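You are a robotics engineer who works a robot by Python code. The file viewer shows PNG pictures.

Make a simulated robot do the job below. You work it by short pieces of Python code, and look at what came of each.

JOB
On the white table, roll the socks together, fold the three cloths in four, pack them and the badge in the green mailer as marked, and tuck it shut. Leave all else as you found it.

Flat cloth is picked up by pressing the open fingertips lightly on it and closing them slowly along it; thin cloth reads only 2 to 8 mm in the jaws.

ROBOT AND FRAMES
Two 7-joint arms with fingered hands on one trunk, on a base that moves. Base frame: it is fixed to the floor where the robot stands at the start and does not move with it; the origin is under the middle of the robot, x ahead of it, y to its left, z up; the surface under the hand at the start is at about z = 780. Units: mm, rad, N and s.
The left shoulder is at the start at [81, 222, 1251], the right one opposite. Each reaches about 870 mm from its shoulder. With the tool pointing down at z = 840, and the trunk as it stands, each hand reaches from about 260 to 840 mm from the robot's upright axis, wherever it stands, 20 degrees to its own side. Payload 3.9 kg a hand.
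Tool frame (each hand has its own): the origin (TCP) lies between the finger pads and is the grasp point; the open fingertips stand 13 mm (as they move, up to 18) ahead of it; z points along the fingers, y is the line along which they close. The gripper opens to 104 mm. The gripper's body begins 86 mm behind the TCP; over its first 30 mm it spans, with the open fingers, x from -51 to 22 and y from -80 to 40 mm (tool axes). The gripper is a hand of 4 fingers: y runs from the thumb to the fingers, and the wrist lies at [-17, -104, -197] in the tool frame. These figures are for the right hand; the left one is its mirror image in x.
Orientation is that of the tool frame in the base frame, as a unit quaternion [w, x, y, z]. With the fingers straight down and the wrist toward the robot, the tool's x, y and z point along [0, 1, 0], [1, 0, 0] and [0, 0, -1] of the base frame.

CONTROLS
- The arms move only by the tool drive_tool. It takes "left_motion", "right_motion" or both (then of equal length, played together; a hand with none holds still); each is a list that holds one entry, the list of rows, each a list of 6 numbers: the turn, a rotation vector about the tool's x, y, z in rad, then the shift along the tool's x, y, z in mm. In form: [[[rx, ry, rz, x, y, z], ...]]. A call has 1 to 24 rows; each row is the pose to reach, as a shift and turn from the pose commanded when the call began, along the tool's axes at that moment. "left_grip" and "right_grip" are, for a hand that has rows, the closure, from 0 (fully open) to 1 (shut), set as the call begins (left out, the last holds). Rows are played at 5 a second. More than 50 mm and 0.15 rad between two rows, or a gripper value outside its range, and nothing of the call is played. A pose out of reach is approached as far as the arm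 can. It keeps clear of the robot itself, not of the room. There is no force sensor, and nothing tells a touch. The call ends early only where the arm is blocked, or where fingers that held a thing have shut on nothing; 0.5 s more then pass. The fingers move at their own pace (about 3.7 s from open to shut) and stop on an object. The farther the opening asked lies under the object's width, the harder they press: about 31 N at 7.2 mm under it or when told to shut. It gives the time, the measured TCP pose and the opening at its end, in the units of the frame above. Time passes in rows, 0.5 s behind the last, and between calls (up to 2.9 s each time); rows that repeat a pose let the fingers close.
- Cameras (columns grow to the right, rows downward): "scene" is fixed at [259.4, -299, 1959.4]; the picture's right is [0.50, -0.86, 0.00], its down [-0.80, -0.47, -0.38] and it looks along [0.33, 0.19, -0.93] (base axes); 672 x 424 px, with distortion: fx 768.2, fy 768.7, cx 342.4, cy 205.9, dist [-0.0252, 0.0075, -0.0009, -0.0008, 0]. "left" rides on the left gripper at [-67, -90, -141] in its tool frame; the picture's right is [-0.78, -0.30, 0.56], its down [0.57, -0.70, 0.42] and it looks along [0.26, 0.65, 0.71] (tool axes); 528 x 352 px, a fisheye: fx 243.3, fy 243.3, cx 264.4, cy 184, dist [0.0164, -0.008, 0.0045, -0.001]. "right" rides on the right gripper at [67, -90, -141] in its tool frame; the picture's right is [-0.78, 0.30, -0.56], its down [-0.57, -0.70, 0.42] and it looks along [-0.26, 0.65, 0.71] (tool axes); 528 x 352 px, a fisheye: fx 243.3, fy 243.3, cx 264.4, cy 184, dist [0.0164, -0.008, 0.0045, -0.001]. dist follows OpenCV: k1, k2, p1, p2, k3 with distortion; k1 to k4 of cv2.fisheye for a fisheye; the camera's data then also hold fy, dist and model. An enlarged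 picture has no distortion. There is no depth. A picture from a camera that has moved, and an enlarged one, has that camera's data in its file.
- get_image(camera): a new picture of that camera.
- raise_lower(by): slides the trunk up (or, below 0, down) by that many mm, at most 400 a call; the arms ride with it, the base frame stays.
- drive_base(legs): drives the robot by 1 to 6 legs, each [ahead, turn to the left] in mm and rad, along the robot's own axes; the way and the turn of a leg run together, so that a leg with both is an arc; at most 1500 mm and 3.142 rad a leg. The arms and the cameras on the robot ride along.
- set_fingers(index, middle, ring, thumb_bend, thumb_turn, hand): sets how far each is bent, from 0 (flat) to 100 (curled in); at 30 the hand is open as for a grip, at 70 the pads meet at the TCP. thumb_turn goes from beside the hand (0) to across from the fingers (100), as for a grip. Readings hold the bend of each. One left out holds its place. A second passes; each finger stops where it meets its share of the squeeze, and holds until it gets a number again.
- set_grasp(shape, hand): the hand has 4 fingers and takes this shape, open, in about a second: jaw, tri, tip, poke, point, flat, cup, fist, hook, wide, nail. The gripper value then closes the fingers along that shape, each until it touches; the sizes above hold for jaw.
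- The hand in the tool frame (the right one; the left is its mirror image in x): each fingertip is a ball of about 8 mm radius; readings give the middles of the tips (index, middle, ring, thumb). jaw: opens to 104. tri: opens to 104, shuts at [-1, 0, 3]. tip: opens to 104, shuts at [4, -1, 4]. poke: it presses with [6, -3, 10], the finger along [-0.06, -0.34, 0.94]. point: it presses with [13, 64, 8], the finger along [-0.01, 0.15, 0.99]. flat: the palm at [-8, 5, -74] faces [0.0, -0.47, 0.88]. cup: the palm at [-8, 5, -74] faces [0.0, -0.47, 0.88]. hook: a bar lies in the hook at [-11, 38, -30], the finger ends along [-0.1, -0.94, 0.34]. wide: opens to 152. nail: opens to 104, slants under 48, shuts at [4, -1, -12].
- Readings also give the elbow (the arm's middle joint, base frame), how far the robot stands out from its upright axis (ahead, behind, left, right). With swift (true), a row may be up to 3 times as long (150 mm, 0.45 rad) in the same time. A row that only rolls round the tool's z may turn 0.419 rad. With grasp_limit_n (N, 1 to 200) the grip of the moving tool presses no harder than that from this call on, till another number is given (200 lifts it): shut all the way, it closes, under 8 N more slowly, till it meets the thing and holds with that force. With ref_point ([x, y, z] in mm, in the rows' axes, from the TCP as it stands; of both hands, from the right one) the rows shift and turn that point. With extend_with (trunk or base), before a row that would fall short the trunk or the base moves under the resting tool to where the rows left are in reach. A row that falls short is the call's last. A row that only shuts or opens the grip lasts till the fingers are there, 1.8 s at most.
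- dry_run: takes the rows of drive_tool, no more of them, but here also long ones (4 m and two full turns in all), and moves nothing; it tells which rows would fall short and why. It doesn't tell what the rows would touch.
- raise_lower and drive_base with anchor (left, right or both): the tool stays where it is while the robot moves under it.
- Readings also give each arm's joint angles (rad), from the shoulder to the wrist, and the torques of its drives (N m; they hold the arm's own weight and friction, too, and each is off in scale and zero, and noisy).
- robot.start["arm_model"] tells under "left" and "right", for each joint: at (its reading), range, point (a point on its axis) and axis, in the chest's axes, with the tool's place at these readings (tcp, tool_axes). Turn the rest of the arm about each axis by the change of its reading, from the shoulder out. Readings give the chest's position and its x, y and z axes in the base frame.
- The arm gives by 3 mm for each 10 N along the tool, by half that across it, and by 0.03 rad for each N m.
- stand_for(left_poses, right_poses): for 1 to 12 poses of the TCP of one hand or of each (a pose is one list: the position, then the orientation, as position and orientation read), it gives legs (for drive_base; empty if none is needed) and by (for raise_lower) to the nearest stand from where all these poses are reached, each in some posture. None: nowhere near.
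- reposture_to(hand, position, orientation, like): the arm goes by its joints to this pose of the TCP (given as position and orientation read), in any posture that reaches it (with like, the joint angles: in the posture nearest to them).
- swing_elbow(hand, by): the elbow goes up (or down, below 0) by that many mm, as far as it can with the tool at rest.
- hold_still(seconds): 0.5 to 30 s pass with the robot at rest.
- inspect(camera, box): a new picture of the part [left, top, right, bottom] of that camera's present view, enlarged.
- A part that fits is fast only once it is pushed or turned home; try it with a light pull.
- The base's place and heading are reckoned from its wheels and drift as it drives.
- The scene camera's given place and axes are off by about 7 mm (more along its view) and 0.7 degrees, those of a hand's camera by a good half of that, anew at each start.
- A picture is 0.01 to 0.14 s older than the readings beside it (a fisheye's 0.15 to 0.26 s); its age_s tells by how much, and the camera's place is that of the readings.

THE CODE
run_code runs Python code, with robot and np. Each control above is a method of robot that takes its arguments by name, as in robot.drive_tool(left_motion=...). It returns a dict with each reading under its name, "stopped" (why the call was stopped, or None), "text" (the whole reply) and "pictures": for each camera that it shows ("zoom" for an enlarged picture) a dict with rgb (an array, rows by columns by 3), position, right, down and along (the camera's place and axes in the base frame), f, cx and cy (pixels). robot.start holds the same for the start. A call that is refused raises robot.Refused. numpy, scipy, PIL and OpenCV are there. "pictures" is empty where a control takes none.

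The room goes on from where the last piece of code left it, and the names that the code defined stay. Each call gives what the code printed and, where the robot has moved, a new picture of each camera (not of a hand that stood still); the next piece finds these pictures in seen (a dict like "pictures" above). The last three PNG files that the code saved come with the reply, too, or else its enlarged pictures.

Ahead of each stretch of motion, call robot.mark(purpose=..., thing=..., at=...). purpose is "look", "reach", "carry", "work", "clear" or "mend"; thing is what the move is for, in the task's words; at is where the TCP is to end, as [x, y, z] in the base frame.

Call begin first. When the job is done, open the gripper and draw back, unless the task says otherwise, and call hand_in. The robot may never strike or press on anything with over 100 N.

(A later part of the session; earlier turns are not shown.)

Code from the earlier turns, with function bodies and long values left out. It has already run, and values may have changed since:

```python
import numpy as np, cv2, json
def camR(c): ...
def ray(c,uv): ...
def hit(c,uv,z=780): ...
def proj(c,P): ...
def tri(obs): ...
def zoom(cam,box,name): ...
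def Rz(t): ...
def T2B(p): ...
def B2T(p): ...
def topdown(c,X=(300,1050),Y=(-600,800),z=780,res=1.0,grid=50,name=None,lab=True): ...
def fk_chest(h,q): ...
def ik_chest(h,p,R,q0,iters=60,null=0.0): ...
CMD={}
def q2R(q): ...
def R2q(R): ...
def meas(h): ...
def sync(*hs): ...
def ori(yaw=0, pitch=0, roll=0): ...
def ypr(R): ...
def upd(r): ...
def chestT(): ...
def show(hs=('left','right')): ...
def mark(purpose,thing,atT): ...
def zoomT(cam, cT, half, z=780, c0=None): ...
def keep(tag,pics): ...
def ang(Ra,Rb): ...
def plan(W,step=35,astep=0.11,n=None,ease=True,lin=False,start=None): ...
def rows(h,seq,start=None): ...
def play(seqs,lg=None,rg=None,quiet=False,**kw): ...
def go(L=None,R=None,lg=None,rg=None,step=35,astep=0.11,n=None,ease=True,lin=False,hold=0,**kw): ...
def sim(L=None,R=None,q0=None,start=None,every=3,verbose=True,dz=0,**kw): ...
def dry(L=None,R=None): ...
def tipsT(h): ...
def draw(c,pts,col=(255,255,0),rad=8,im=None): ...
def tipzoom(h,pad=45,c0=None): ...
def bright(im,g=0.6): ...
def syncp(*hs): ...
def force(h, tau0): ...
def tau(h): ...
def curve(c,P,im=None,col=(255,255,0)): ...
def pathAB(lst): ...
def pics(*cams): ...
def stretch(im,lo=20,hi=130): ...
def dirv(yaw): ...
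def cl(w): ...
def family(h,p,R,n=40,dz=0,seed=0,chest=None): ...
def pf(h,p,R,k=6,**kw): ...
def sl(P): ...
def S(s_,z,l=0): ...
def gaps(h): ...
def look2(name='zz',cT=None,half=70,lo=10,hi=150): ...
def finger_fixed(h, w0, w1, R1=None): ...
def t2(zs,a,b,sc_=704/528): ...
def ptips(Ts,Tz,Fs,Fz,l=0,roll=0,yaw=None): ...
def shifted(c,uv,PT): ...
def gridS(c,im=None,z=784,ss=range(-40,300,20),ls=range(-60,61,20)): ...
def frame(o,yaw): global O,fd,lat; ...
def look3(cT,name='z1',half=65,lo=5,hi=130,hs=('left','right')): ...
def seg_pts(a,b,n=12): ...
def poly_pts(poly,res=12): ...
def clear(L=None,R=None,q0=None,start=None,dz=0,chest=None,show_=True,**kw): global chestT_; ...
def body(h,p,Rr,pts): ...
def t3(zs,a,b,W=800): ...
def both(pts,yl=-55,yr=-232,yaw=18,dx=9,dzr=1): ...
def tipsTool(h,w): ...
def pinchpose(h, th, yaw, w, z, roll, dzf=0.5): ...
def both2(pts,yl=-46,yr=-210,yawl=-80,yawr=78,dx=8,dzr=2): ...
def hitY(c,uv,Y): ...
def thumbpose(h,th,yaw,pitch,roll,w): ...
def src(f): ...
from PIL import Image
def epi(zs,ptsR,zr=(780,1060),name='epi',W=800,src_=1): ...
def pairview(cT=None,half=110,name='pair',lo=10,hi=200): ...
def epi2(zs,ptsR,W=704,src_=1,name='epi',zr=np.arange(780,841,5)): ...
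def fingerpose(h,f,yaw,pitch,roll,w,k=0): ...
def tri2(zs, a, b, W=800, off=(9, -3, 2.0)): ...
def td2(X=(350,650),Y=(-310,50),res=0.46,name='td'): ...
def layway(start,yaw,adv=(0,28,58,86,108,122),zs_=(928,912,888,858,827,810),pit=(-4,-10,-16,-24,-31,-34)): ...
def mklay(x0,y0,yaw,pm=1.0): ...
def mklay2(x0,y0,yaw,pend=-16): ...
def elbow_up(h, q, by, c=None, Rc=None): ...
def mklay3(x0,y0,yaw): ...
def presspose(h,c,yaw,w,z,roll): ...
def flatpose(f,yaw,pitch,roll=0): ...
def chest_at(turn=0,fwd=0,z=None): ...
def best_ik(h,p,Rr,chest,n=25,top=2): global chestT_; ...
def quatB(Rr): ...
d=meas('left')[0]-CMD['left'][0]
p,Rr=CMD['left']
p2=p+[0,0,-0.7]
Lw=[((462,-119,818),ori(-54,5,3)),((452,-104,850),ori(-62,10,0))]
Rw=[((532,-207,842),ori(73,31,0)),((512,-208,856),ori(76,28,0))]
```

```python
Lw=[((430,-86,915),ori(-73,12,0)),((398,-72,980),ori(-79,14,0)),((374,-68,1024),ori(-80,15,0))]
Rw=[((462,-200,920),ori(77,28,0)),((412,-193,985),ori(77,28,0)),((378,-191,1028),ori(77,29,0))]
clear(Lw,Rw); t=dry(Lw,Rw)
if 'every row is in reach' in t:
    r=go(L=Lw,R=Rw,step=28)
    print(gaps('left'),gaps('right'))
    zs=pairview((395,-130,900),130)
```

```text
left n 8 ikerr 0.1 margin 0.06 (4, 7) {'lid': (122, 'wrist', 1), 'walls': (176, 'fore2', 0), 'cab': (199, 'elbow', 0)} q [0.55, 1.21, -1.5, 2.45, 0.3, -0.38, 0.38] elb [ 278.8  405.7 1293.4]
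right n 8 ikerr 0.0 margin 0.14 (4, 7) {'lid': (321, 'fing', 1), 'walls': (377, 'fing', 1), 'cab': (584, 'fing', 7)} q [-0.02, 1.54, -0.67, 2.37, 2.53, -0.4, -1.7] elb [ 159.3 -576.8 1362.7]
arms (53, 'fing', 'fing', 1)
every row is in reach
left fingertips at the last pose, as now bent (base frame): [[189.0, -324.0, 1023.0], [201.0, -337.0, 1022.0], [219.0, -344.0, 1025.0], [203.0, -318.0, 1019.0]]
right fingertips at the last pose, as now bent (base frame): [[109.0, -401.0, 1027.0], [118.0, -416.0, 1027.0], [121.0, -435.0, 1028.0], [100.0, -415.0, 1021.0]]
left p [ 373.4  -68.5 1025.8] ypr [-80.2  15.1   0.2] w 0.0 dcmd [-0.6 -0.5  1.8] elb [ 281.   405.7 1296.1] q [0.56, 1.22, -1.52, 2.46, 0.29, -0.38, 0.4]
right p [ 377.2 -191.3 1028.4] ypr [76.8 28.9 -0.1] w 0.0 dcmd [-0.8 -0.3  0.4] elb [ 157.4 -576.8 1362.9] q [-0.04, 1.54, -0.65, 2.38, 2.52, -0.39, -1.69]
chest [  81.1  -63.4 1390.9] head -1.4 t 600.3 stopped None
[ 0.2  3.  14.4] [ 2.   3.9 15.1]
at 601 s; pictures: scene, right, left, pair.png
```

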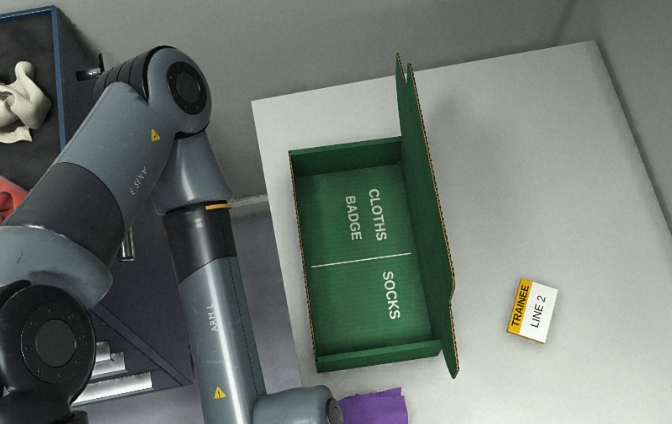

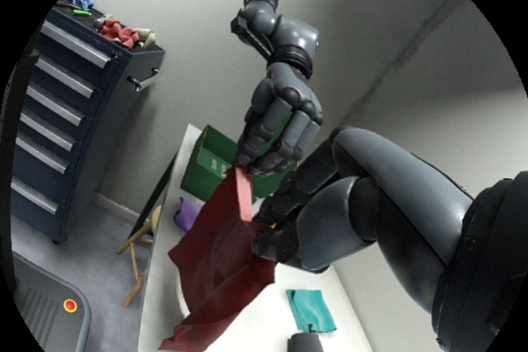

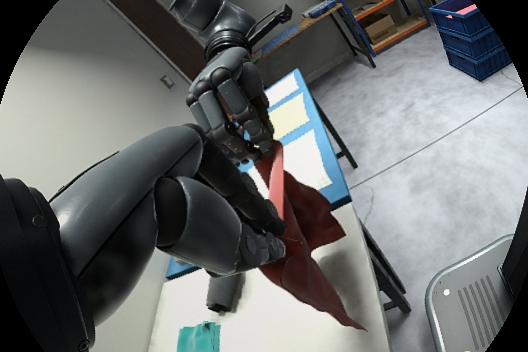

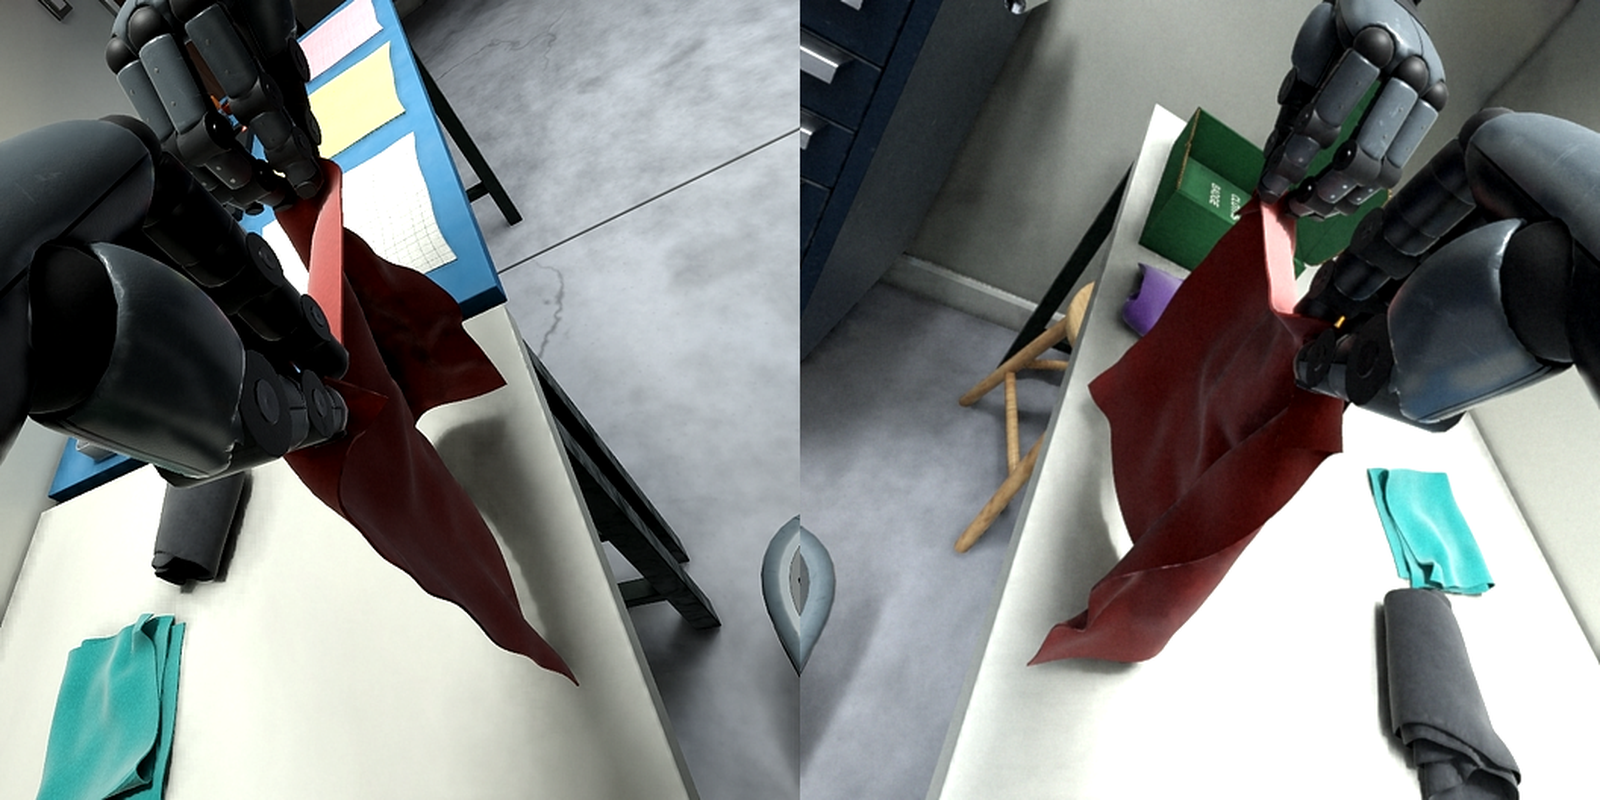

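```python
print('D',tri2(zs,(578,684),(1090,386)))
print('B',tri2(zs,(505,385),(1028,665)))
s=704/800
epi2(zs,[(1150*s,657*s),(1132*s,543*s),(1112*s,470*s),(1090*s,595*s),(1342*s,450*s)],zr=np.arange(780,1021,10))
```

```text
D (array([376.7, -23.6, 791.9]), array([5.8, 5.8]))
B (array([ 372.1, -196.7,  788.1]), array([2.8, 2.8]))
at 601 s; pictures: epi.png
```

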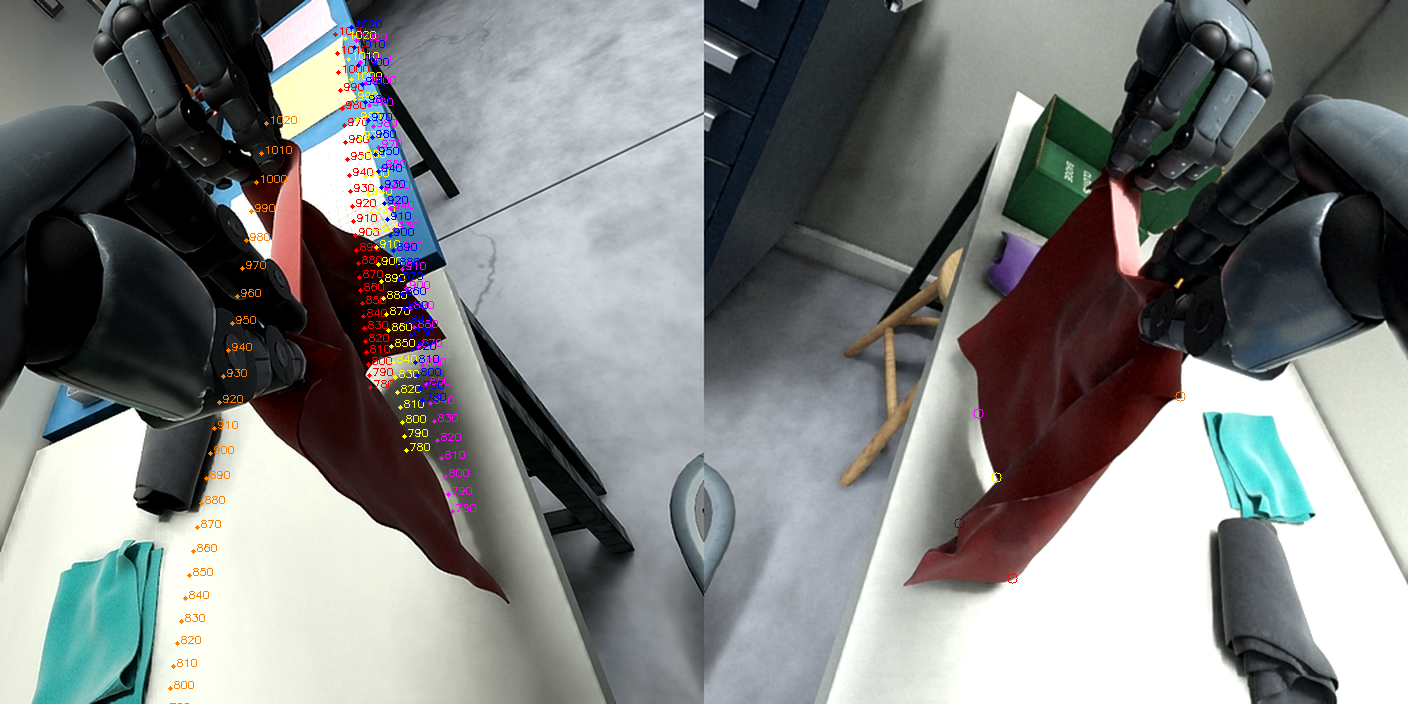

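```python
pts=[(378,-98,1022,15,28),(398,-91,1005,12,25),(432,-77,993,8,19),(466,-67,979,4,13),(496,-64,957,1,9),(524,-64,927,0,6),(547,-64,899,-1,5),(560,-64,882,-2,5)]
dxs=[4,5,6,7,8,9,9,9]
Lw=[((x,y,z),ori(-82,pl,0)) for (x,y,z,pl,pr) in pts]
Rw=[((x+d,y-125,z+3),ori(79,pr,0)) for (x,y,z,pl,pr),d in zip(pts,dxs)]
res=clear(Lw,Rw,step=24); t=dry(Lw,Rw)
```

```text
left n 13 ikerr 0.1 margin 0.08 (4, 0) {'lid': (63, 'fore1', 12), 'walls': (207, 'wrist', 12), 'cab': (290, 'elbow', 0)} q [1.21, 0.68, -1.94, 1.64, 1.29, -0.21, -0.09] elb [ 435.   257.1 1324.1]
right n 13 ikerr 0.0 margin 0.18 (4, 0) {'lid': (275, 'fing', 10), 'walls': (350, 'fing', 12), 'cab': (600, 'fing', 0)} q [0.69, 0.93, -1.25, 1.64, 1.68, -0.57, -0.94] elb [ 320.7 -486.4 1259.8]
arms (29, 'fing', 'fing', 12)
every row is in reach
left fingertips at the last pose, as now bent (base frame): [[315.0, -460.0, 879.0], [328.0, -473.0, 878.0], [344.0, -481.0, 883.0], [330.0, -455.0, 880.0]]
right fingertips at the last pose, as now bent (base frame): [[236.0, -543.0, 882.0], [245.0, -559.0, 883.0], [250.0, -577.0, 886.0], [226.0, -558.0, 883.0]]
at 603 s; pictures: scene
```

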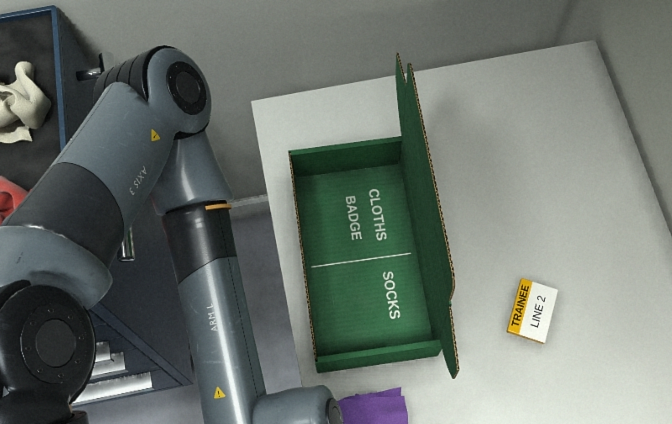

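```python
mark('work','red cloth',Lw[-1][0])
r=go(L=Lw,R=Rw,step=23)
print(gaps('left'),gaps('right'))
P_=td2()
zs=pairview((510,-130,820),110)
```

```text
left p [560.4 -66.5 883.8] ypr [-82.   -1.7   0.1] w 0.0 dcmd [ 0.4 -2.5  1.8] elb [ 434.7  257.7 1323. ] q [1.2, 0.68, -1.92, 1.64, 1.28, -0.22, -0.09]
right p [ 569.7 -188.1  886.2] ypr [79.   5.2  0.1] w 0.0 dcmd [0.7 0.9 1.2] elb [ 308.  -484.7 1243.9] q [0.61, 0.9, -1.14, 1.64, 1.61, -0.63, -0.93]
chest [  81.7  -63.8 1392. ] head -1.4 t 606.6 stopped None
[ 0.9  1.5 13.4] [ 2.7  1.  13.6]
at 608 s; pictures: scene, right, left, td.png, pair.png
```

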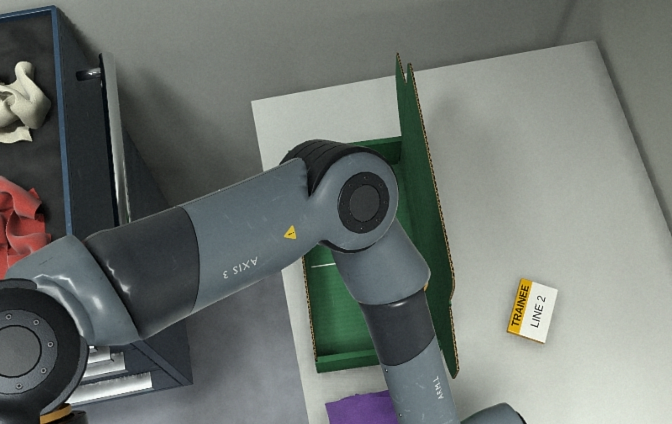

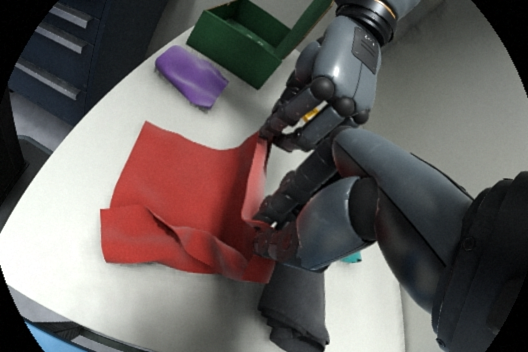

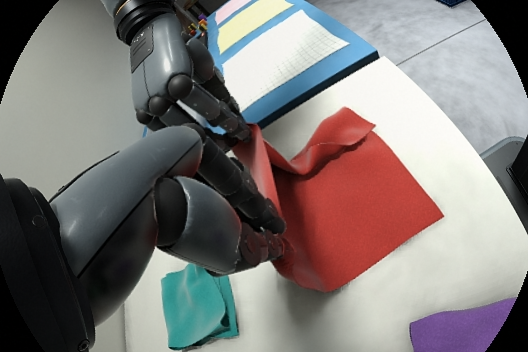

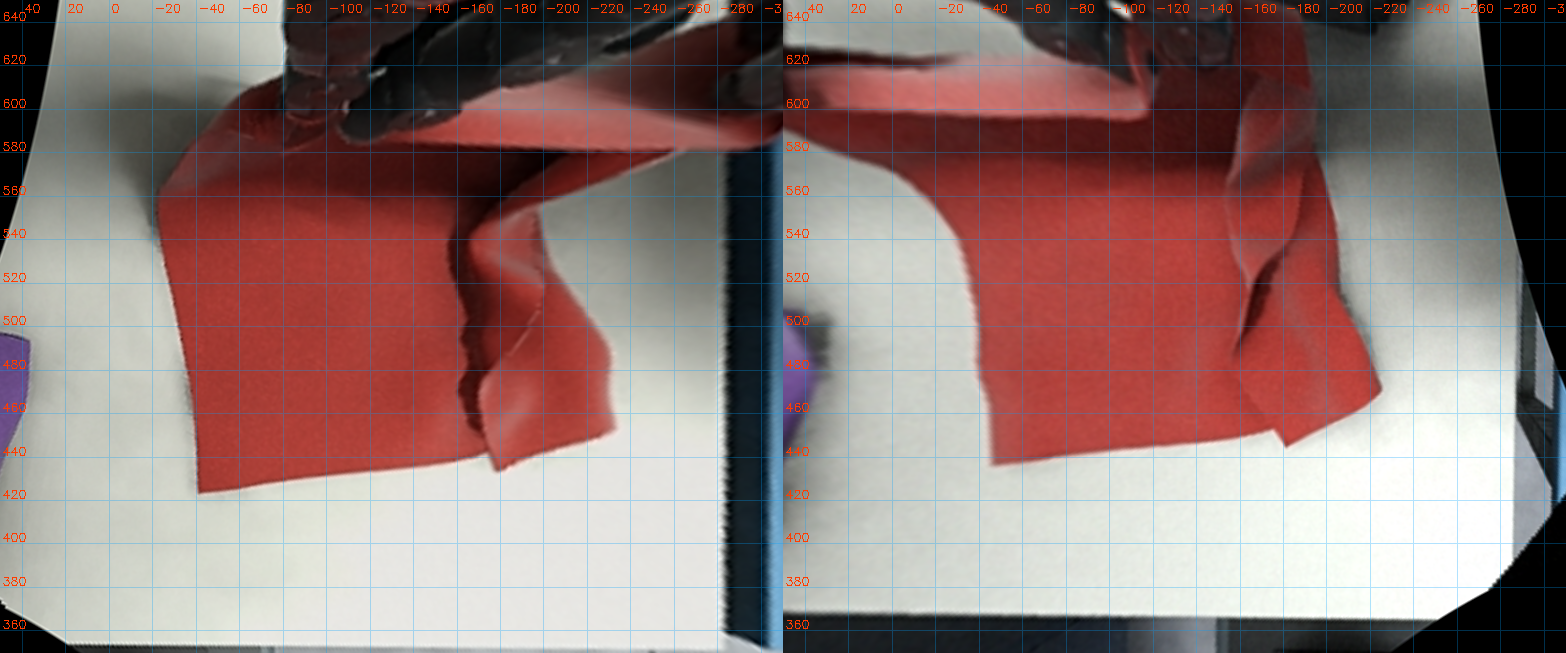

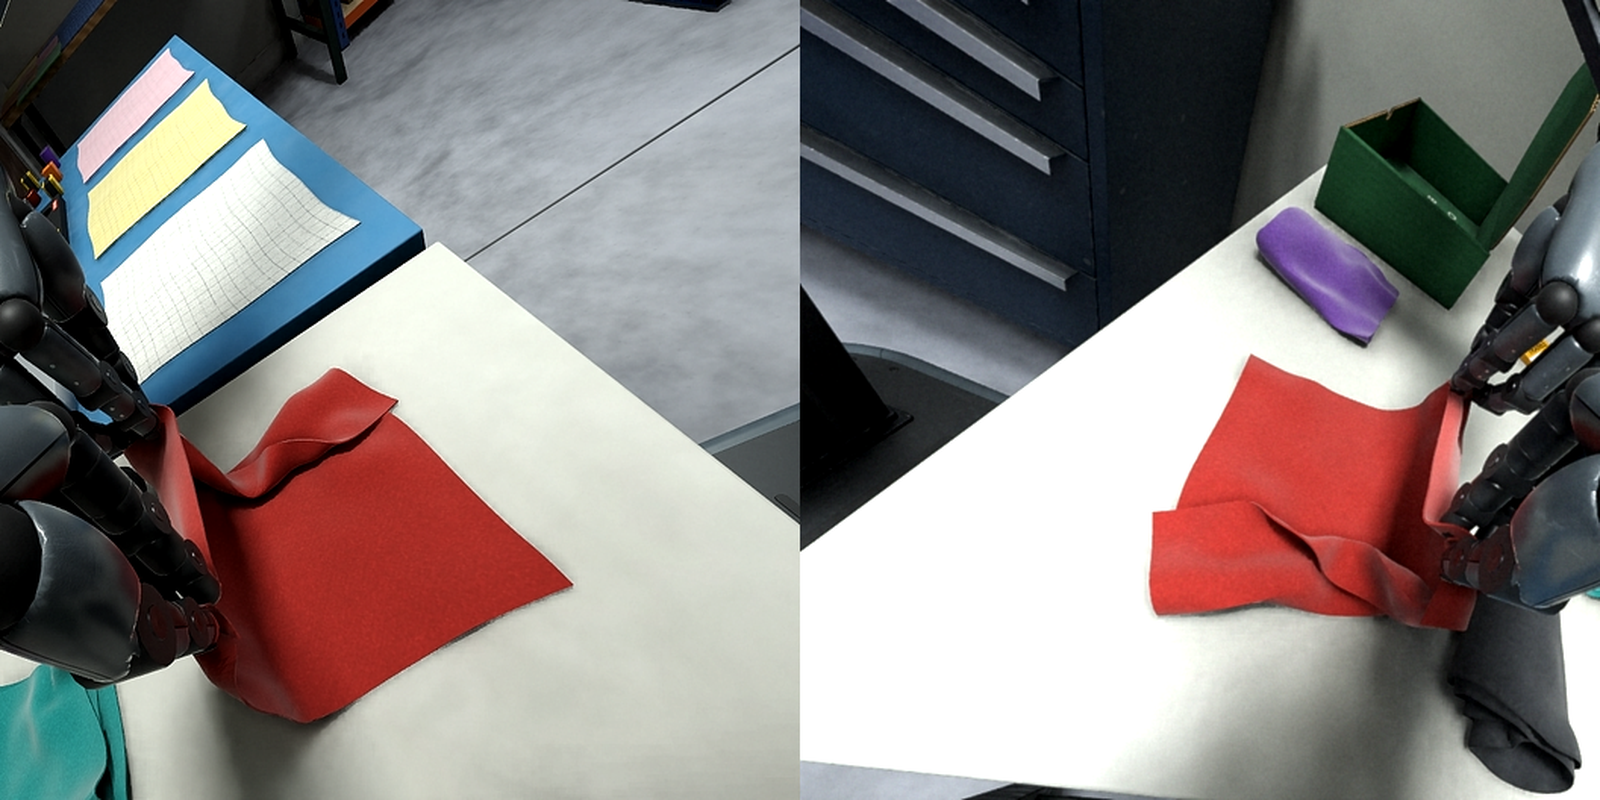

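```python
pts=[(500,-85,945,2,9,84),(440,-115,1012,7,15,90),(392,-132,1040,10,20,96)]
Lw=[((x,y,z),ori(-84,pl,0)) for (x,y,z,pl,pr,yr) in pts]
Rw=[((x+9,y-124,z+2),ori(yr,pr,0)) for (x,y,z,pl,pr,yr) in pts]
res=clear(Lw,Rw,step=28); t=dry(Lw,Rw)
if 'every row is in reach' in t:
    mark('mend','red cloth',Lw[-1][0])
    r=go(L=Lw,R=Rw,step=28)
    print(gaps('left'),gaps('right'))
    zs=pairview((415,-195,905),135,lo=5,hi=170)
```

```text
left n 10 ikerr 0.0 margin 0.14 (4, 9) {'lid': (64, 'fore1', 0), 'walls': (214, 'thumb', 0), 'cab': (351, 'elbow', 9)} q [0.85, 0.96, -1.59, 2.37, 0.48, -0.57, 0.45] elb [ 361.6  346.5 1289.3]
right n 10 ikerr 0.0 margin 0.28 (4, 9) {'lid': (279, 'fing', 0), 'walls': (356, 'fing', 0), 'cab': (653, 'fing', 3)} q [0.21, 1.58, -0.7, 2.23, 2.41, -0.83, -1.6] elb [ 187.3 -576.6 1383.2]
arms (30, 'fing', 'fing', 0)
every row is in reach
left fingertips at the last pose, as now bent (base frame): [[152.0, -381.0, 1038.0], [165.0, -393.0, 1038.0], [182.0, -401.0, 1041.0], [167.0, -376.0, 1036.0]]
right fingertips at the last pose, as now bent (base frame): [[73.0, -460.0, 1041.0], [85.0, -474.0, 1041.0], [95.0, -490.0, 1042.0], [69.0, -477.0, 1037.0]]
left p [ 391.2 -133.  1042.1] ypr [-84.1  10.2   0. ] w 0.0 dcmd [-0.8 -1.   2.1] elb [ 359.3  347.4 1286. ] q [0.84, 0.96, -1.57, 2.38, 0.49, -0.59, 0.43]
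right p [ 401.2 -256.4 1042.7] ypr [95.7 19.8 -0.1] w 0.0 dcmd [ 0.2 -0.4  0.7] elb [ 184.9 -575.9 1383. ] q [0.2, 1.58, -0.68, 2.23, 2.41, -0.83, -1.6]
chest [  80.9  -63.4 1391.3] head -1.4 t 610.4 stopped None
[ 0.2  1.1 13.8] [ 2.7  1.  13.6]
at 611 s; pictures: scene, right, left, pair.png
```

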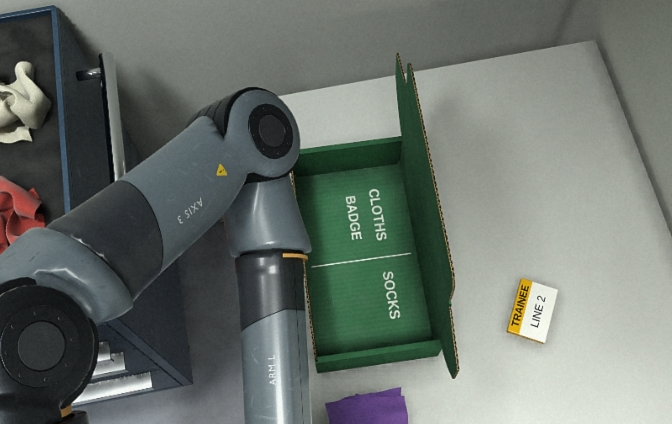

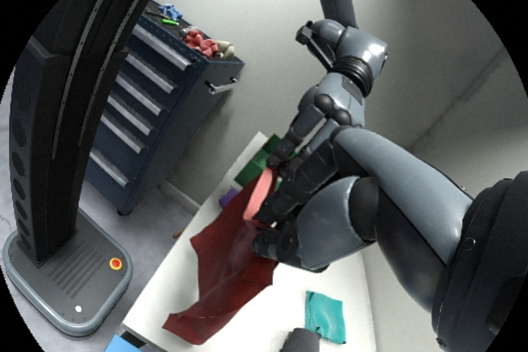

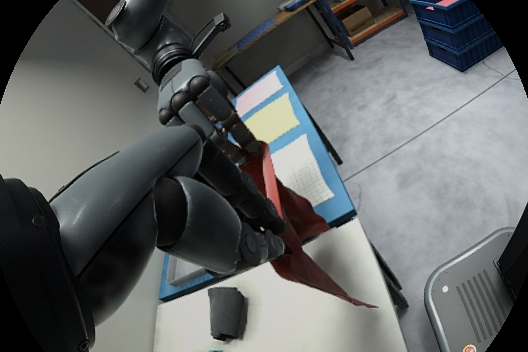

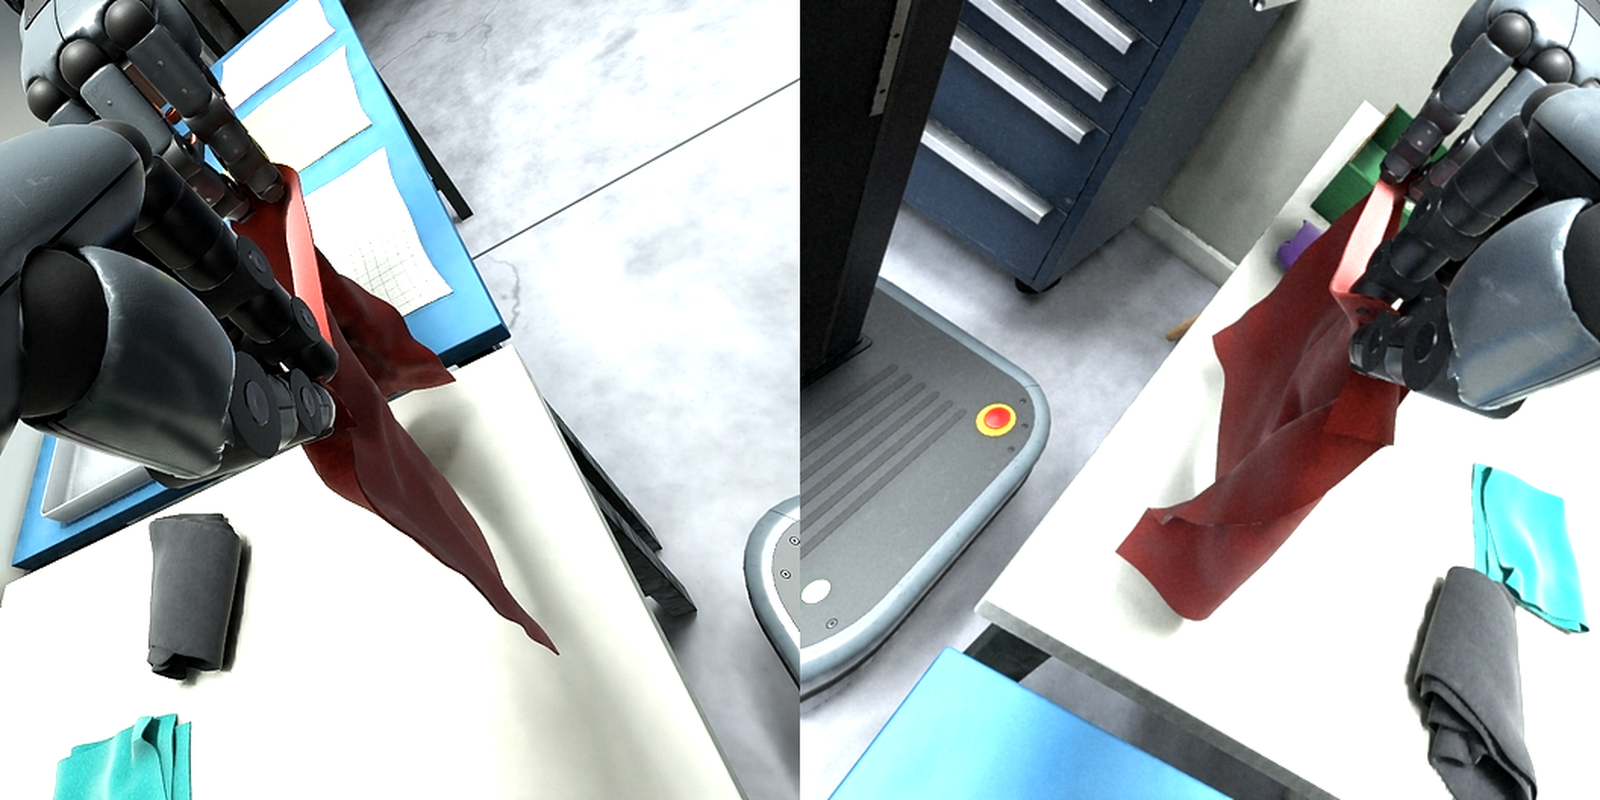

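```python
print('D',tri2(zs,(558,654),(1213,338)))
print('B',tri2(zs,(456,380),(1116,552)))
for z in (790,800,810): print(z,[B2T(hit(zs[1],(np.array(q)-[800,0])/(800/528),z)).round().tolist() for q in [(1116,552),(1160,595),(1185,617),(1205,618),(1217,478),(1213,338)]])
z=robot.inspect(camera='right',box=[150,180,310,350])['pictures']['zoom']
Image.fromarray(stretch(z['rgb'],5,130)).resize((900,900),Image.LANCZOS).save('red.png')
```

```text
D (array([387.5, -84.8, 806.3]), array([12.7, 12.7]))
B (array([ 395.1, -250.1,  809. ]), array([0.2, 0.2]))
790 [[407.0, -244.0, 790.0], [442.0, -251.0, 790.0], [462.0, -254.0, 790.0], [473.0, -250.0, 790.0], [443.0, -175.0, 790.0], [386.0, -75.0, 790.0]]
800 [[406.0, -248.0, 800.0], [440.0, -255.0, 800.0], [458.0, -258.0, 800.0], [470.0, -254.0, 800.0], [440.0, -182.0, 800.0], [385.0, -84.0, 800.0]]
810 [[404.0, -253.0, 810.0], [437.0, -259.0, 810.0], [455.0, -262.0, 810.0], [466.0, -258.0, 810.0], [437.0, -188.0, 810.0], [384.0, -93.0, 810.0]]
at 614 s; pictures: red.png
```

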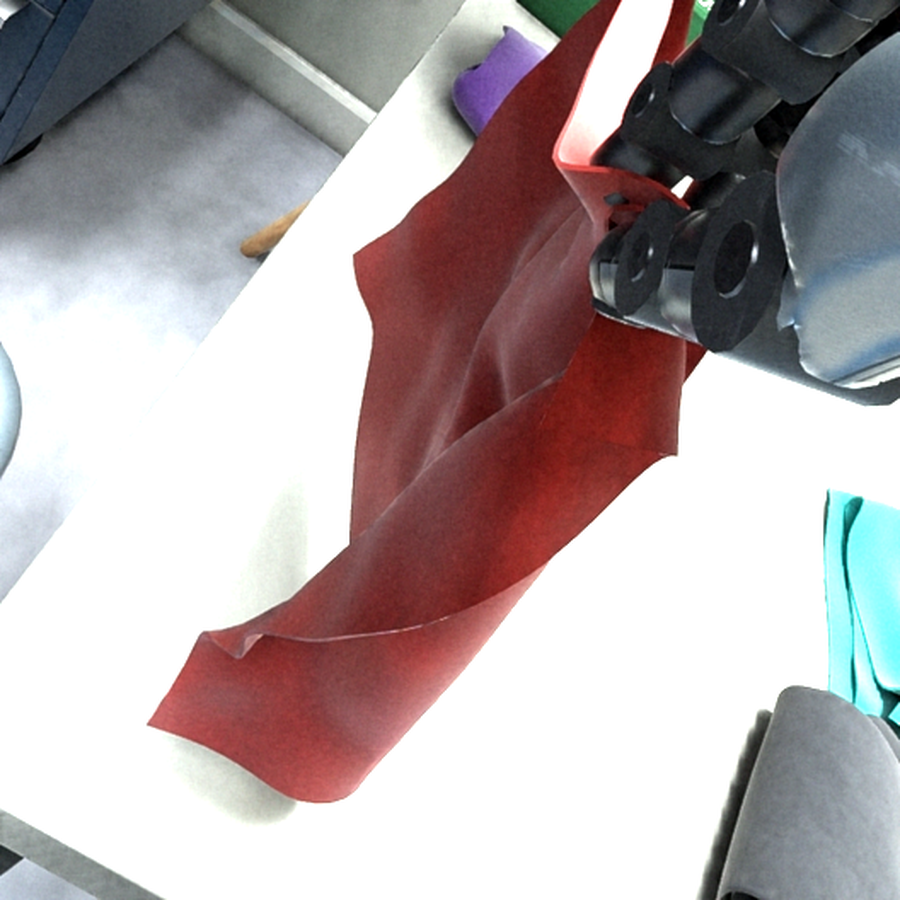

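```python
def pairposes(pts,half=61):
    Lw=[];Rw=[]
    for x,y,rho,z,pl,pr in pts:
        e=np.array([-np.sin(np.radians(rho)),np.cos(np.radians(rho))])*half
        Lw.append(((x+e[0],y+e[1],z),ori(-84+rho,pl,0))); Rw.append(((x-e[0]+9,y-e[1]-3,z+2),ori(82+rho,pr,0)))
    return Lw,Rw
L0,R0w=pairposes([(410,-92,22,1038,9,16)])
L1,R1w=pairposes([(420,-96,22,1012,8,15),(449,-107,22,993,6,13),(478,-118,18,969,4,11),(504,-127,11,941,2,9),(530,-131,4,912,0,6),(558,-131,0,884,-2,5)])
res=clear(L0+L1,R0w+R1w,step=24); t=dry(L0+L1,R0w+R1w)
if 'every row is in reach' in t:
    mark('mend','red cloth',L0[-1][0])
    r=go(L=L0,R=R0w,step=22)
    zs=pairview((430,-105,905),135,lo=5,hi=170)
```

```text
left n 16 ikerr 0.2 margin 0.03 (4, 2) {'lid': (65, 'fore1', 15), 'walls': (213, 'wrist', 15), 'cab': (316, 'elbow', 1)} q [1.33, 0.6, -2.22, 1.49, 0.28, 0.11, 1.03] elb [ 449.1  230.6 1344.4]
right n 16 ikerr 0.2 margin 0.24 (4, 1) {'lid': (258, 'fing', 6), 'walls': (355, 'fing', 6), 'cab': (584, 'fing', 4)} q [0.59, 0.89, -1.1, 1.62, 1.65, -0.69, -1.02] elb [ 305.8 -484.4 1241.7]
arms (29, 'fing', 'fing', 15)
every row is in reach
left fingertips at the last pose, as now bent (base frame): [[308.0, -464.0, 880.0], [322.0, -475.0, 880.0], [338.0, -484.0, 885.0], [323.0, -459.0, 883.0]]
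right fingertips at the last pose, as now bent (base frame): [[231.0, -545.0, 883.0], [239.0, -561.0, 884.0], [245.0, -579.0, 887.0], [222.0, -561.0, 884.0]]
left p [ 387.2  -36.4 1039.9] ypr [-62.2   9.5  -0.3] w 0.0 dcmd [ 0.1 -0.9  1.9] elb [ 296.3  412.1 1341.1] q [0.77, 1.32, -1.75, 2.51, -0.18, -0.55, 1.1]
right p [ 441.8 -151.3 1041.3] ypr [104.   15.8  -0.1] w 0.0 dcmd [-0.   0.3  1.3] elb [ 266.5 -542.6 1309.1] q [0.55, 1.22, -0.93, 2.2, 1.96, -0.87, -1.16]
chest [  81.1  -63.3 1391.5] head -1.4 t 616.2 stopped None
at 617 s; pictures: scene, right, left, pair.png
```

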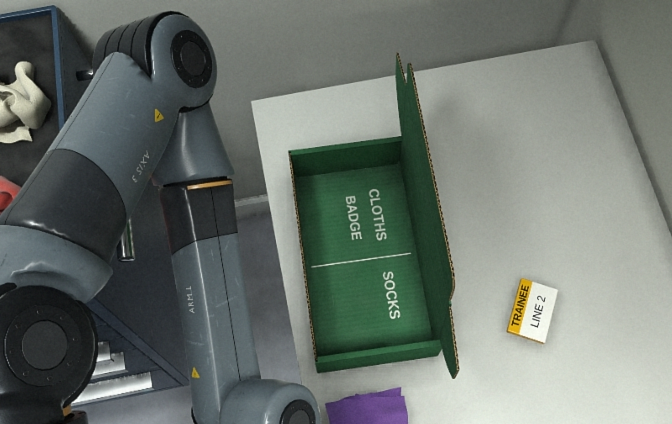

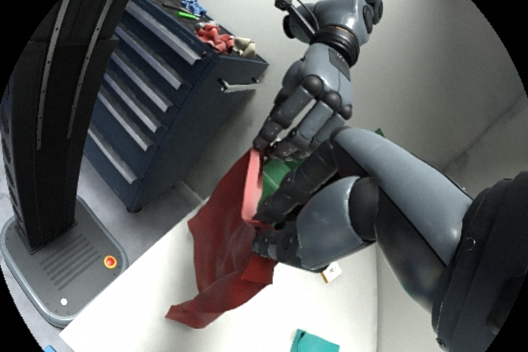

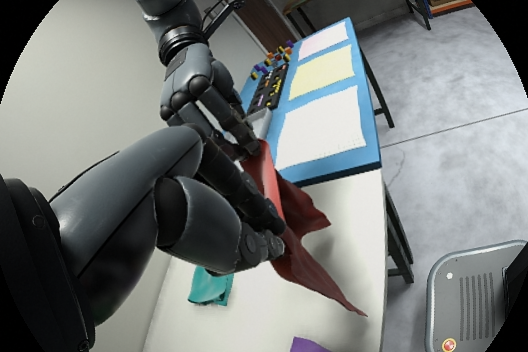

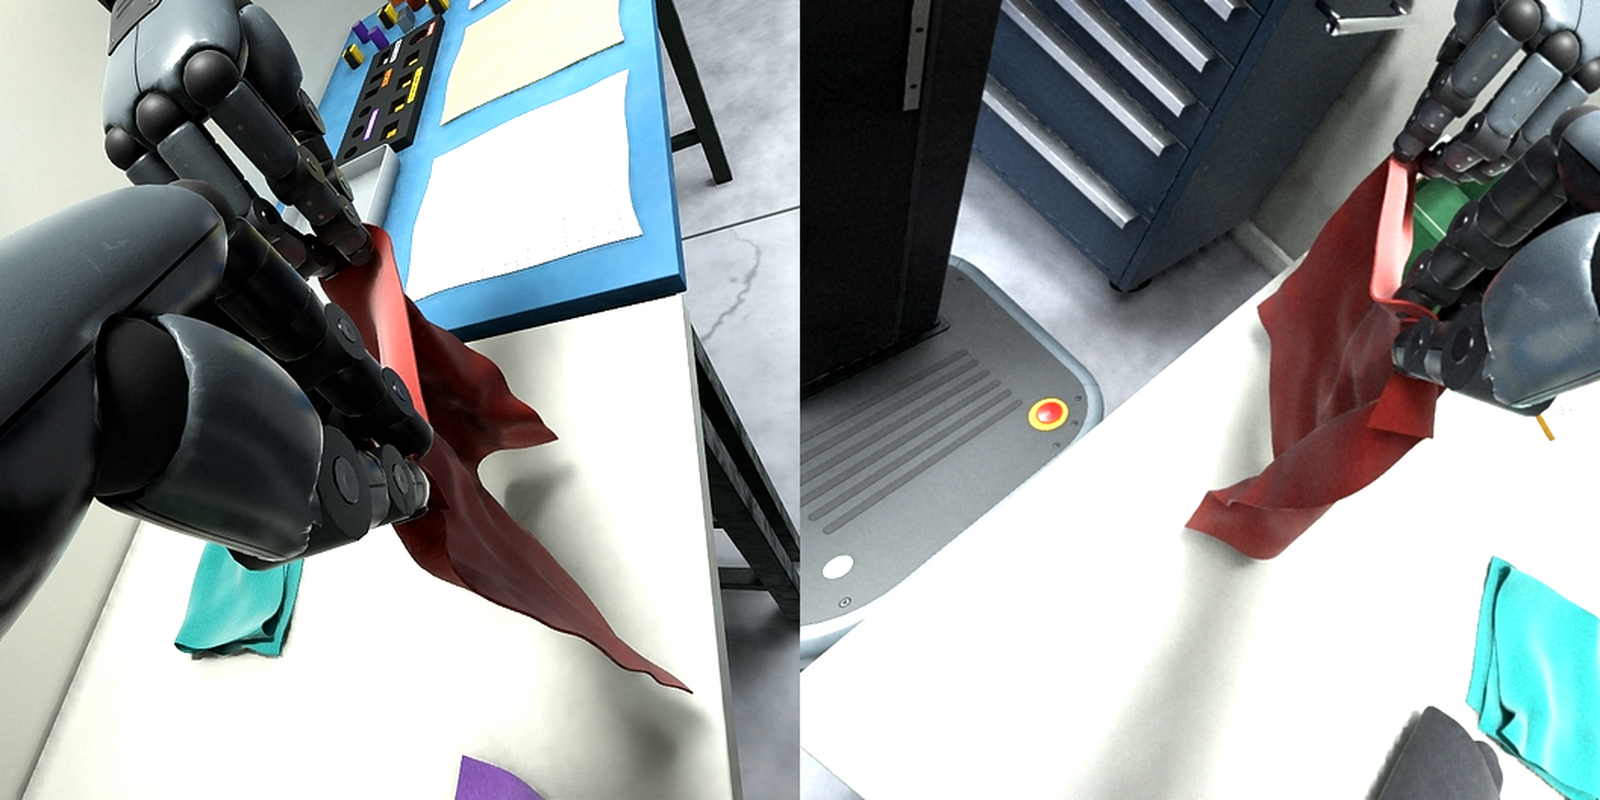

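```python
print('D',tri2(zs,(691,691),(1258,305)))
print('B',tri2(zs,(557,439),(1186,526)))
print([B2T(hit(zs[1],(np.array(q)-[800,0])/(800/528),803)).round().tolist() for q in [(1186,526),(1215,535),(1245,557),(1270,557),(1275,455),(1258,305)]])
mark('work','red cloth',L1[-1][0])
r=go(L=L1,R=R1w,step=23)
print(gaps('left'),gaps('right'))
P_=td2()
zs=pairview((510,-130,820),110)
```

```text
D (array([365. ,  -6.5, 819.6]), array([6.6, 6.6]))
B (array([ 436.4, -152.9,  806.6]), array([3.4, 3.4]))
[[449.0, -152.0, 803.0], [467.0, -146.0, 803.0], [491.0, -144.0, 803.0], [505.0, -135.0, 803.0], [469.0, -82.0, 803.0], [379.0, 10.0, 803.0]]
left p [558.  -71.4 886.4] ypr [-84.   -1.8  -0.1] w 0.0 dcmd [-0.  -1.4  2.4] elb [ 452.3  226.1 1353. ] q [1.37, 0.59, -2.24, 1.54, 0.58, 0.08, 0.76]
right p [ 568.4 -194.4  888.1] ypr [82.   5.1 -0.4] w 0.0 dcmd [1.4 0.6 2.1] elb [ 307.5 -485.4 1245.1] q [0.61, 0.9, -1.12, 1.63, 1.66, -0.68, -1.02]
chest [  81.4  -63.3 1391.7] head -1.4 t 620.2 stopped None
[-0.7  0.6 13.9] [ 4.6  1.  13.6]
at 621 s; pictures: scene, right, left, td.png, pair.png
```

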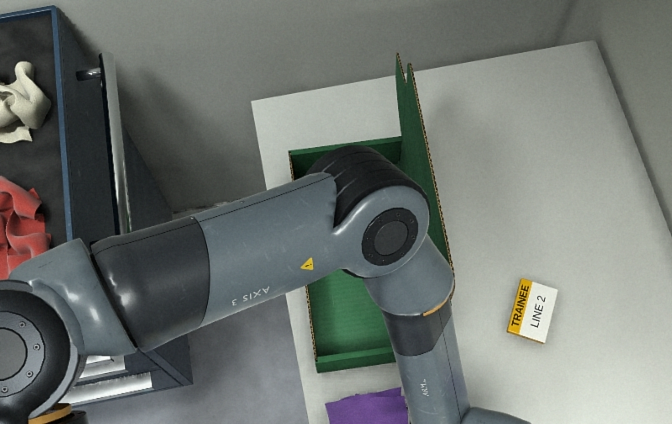

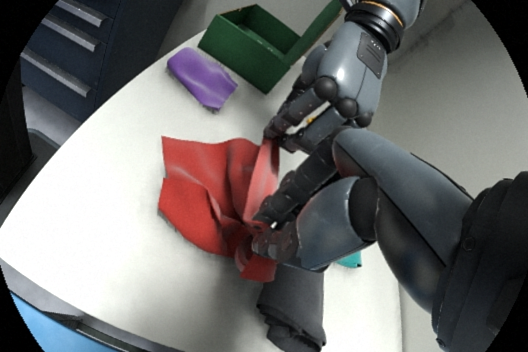

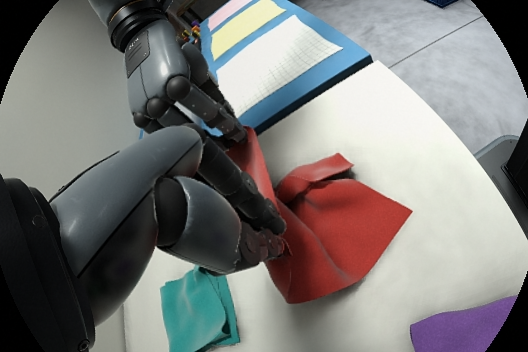

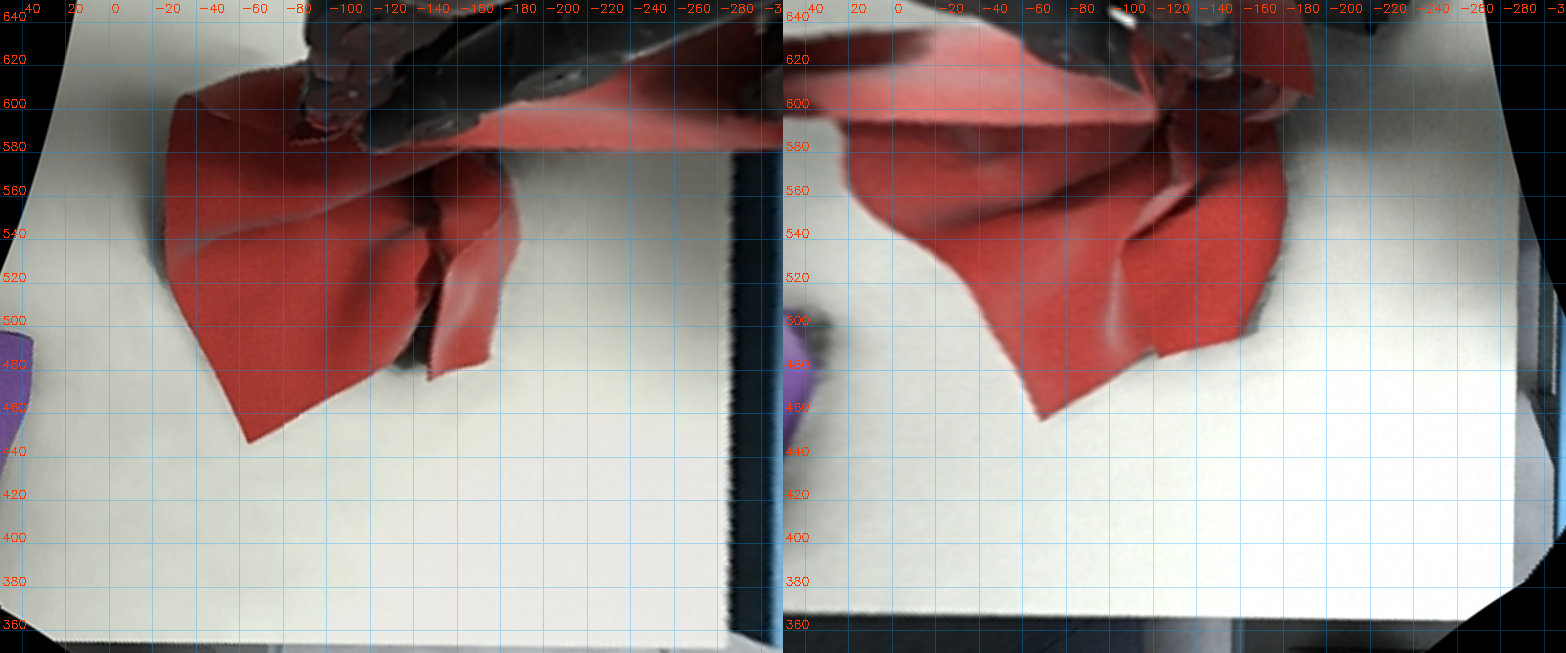

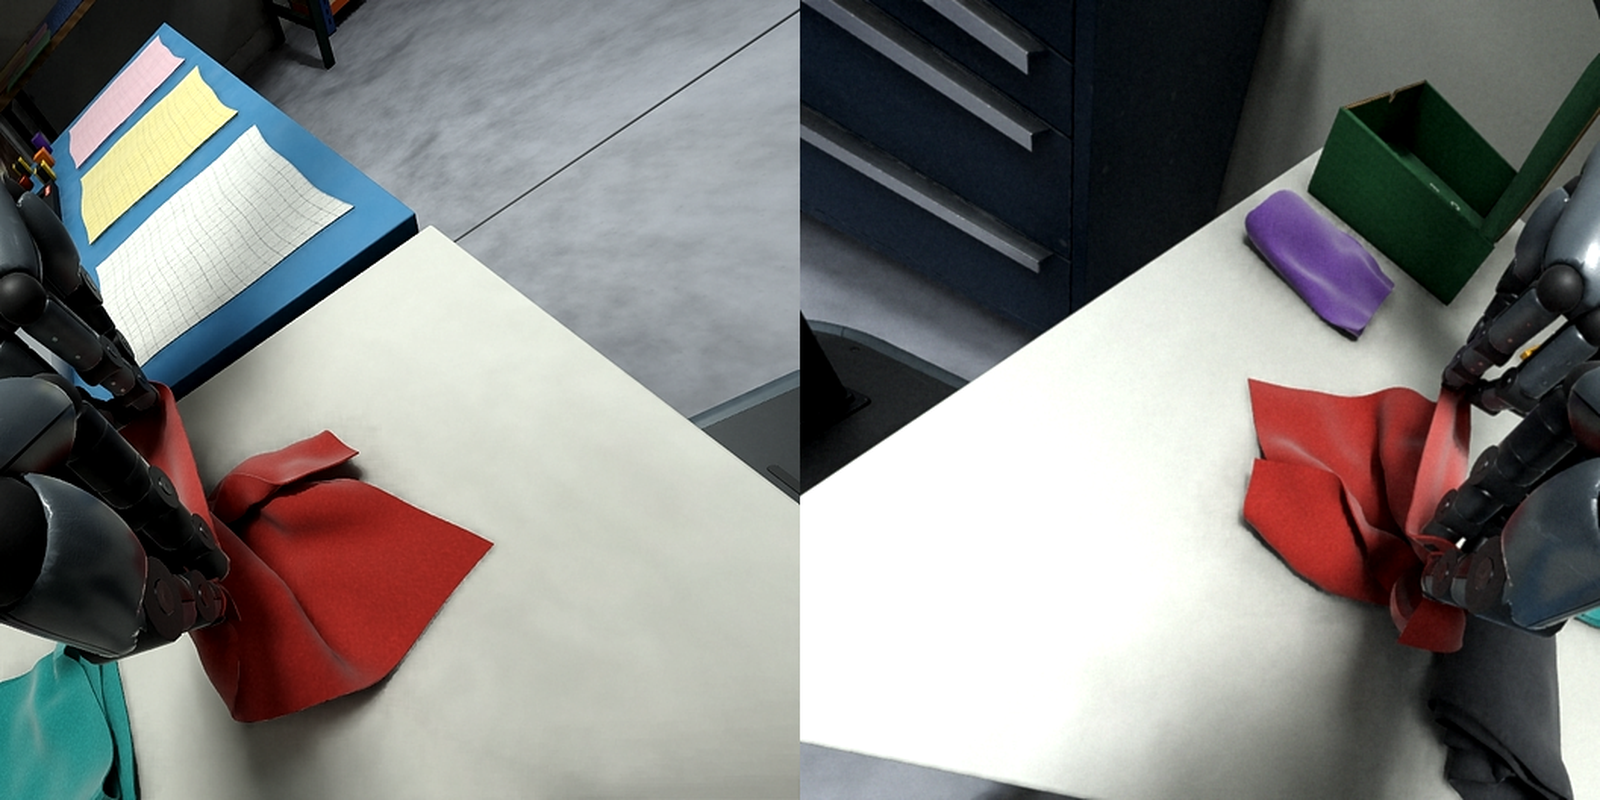

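```python
def pairposes(pts,half=60):
    Lw=[];Rw=[]
    for x,y,rho,z,pl,pr in pts:
        e=np.array([-np.sin(np.radians(rho)),np.cos(np.radians(rho))])*half
        Lw.append(((x+e[0],y+e[1],z),ori(-82+rho,pl,0))); Rw.append(((x-e[0]+9,y-e[1]-3,z+2),ori(78+rho,pr,0)))
    return Lw,Rw
L0,R0w=pairposes([(572,-108,10,968,2,6),(598,-76,26,1042,4,8)])
L1,R1w=pairposes([(592,-76,26,1013,4,8),(555,-74,25,999,4,8),(515,-82,20,976,4,8),(475,-94,13,941,4,8),(435,-104,6,900,4,8),(395,-109,1,858,4,8),(360,-110,0,823,4,8),(338,-110,0,808,4,8)])
res=clear(L0+L1,R0w+R1w,step=24); t=dry(L0+L1,R0w+R1w)
if 'every row is in reach' in t:
    mark('mend','red cloth',L0[-1][0])
    r=go(L=L0,R=R0w,step=26)
    print(gaps('left'),gaps('right'))
    zs=pairview((615,-85,905),135,lo=5,hi=170)
```

```text
left n 25 ikerr 0.2 margin 0.36 (3, 0) {'lid': (73, 'fore1', 0), 'walls': (137, 'wrist', 24), 'cab': (208, 'elbow', 24)} q [0.51, 0.84, -1.79, 1.76, -0.25, -0.21, 0.8] elb [ 293.2  340.3 1207.5]
right n 25 ikerr 0.2 margin 0.47 (4, 19) {'lid': (222, 'fing', 11), 'walls': (329, 'fing', 11), 'cab': (546, 'fing', 24)} q [0.1, 1.02, -1.26, 1.96, 0.93, -0.28, -0.63] elb [ 174.  -518.8 1217.2]
arms (29, 'fing', 'fing', 0)
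every row is in reach
left fingertips at the last pose, as now bent (base frame): [[177.0, -286.0, 805.0], [191.0, -297.0, 805.0], [208.0, -306.0, 808.0], [192.0, -281.0, 806.0]]
right fingertips at the last pose, as now bent (base frame): [[103.0, -365.0, 807.0], [109.0, -382.0, 808.0], [114.0, -400.0, 810.0], [92.0, -381.0, 807.0]]
left p [ 572.2  -22.5 1044. ] ypr [-55.7   4.2  -0.1] w 0.0 dcmd [ 0.5 -0.4  2. ] elb [ 384.   355.9 1408. ] q [1.33, 1.15, -1.91, 2.11, 0.44, -0.35, 1.04]
right p [ 633.2 -132.3 1045.6] ypr [104.    8.3  -0.1] w 0.0 dcmd [-0.1  0.7  1.6] elb [ 386.4 -437.3 1291. ] q [0.94, 0.76, -0.98, 1.46, 1.92, -1.18, -1.22]
chest [  81.2  -63.  1391.4] head -1.4 t 622.8 stopped None
[-0.7  0.6 13.9] [ 2.   1.  13.6]
at 624 s; pictures: scene, right, left, pair.png
```

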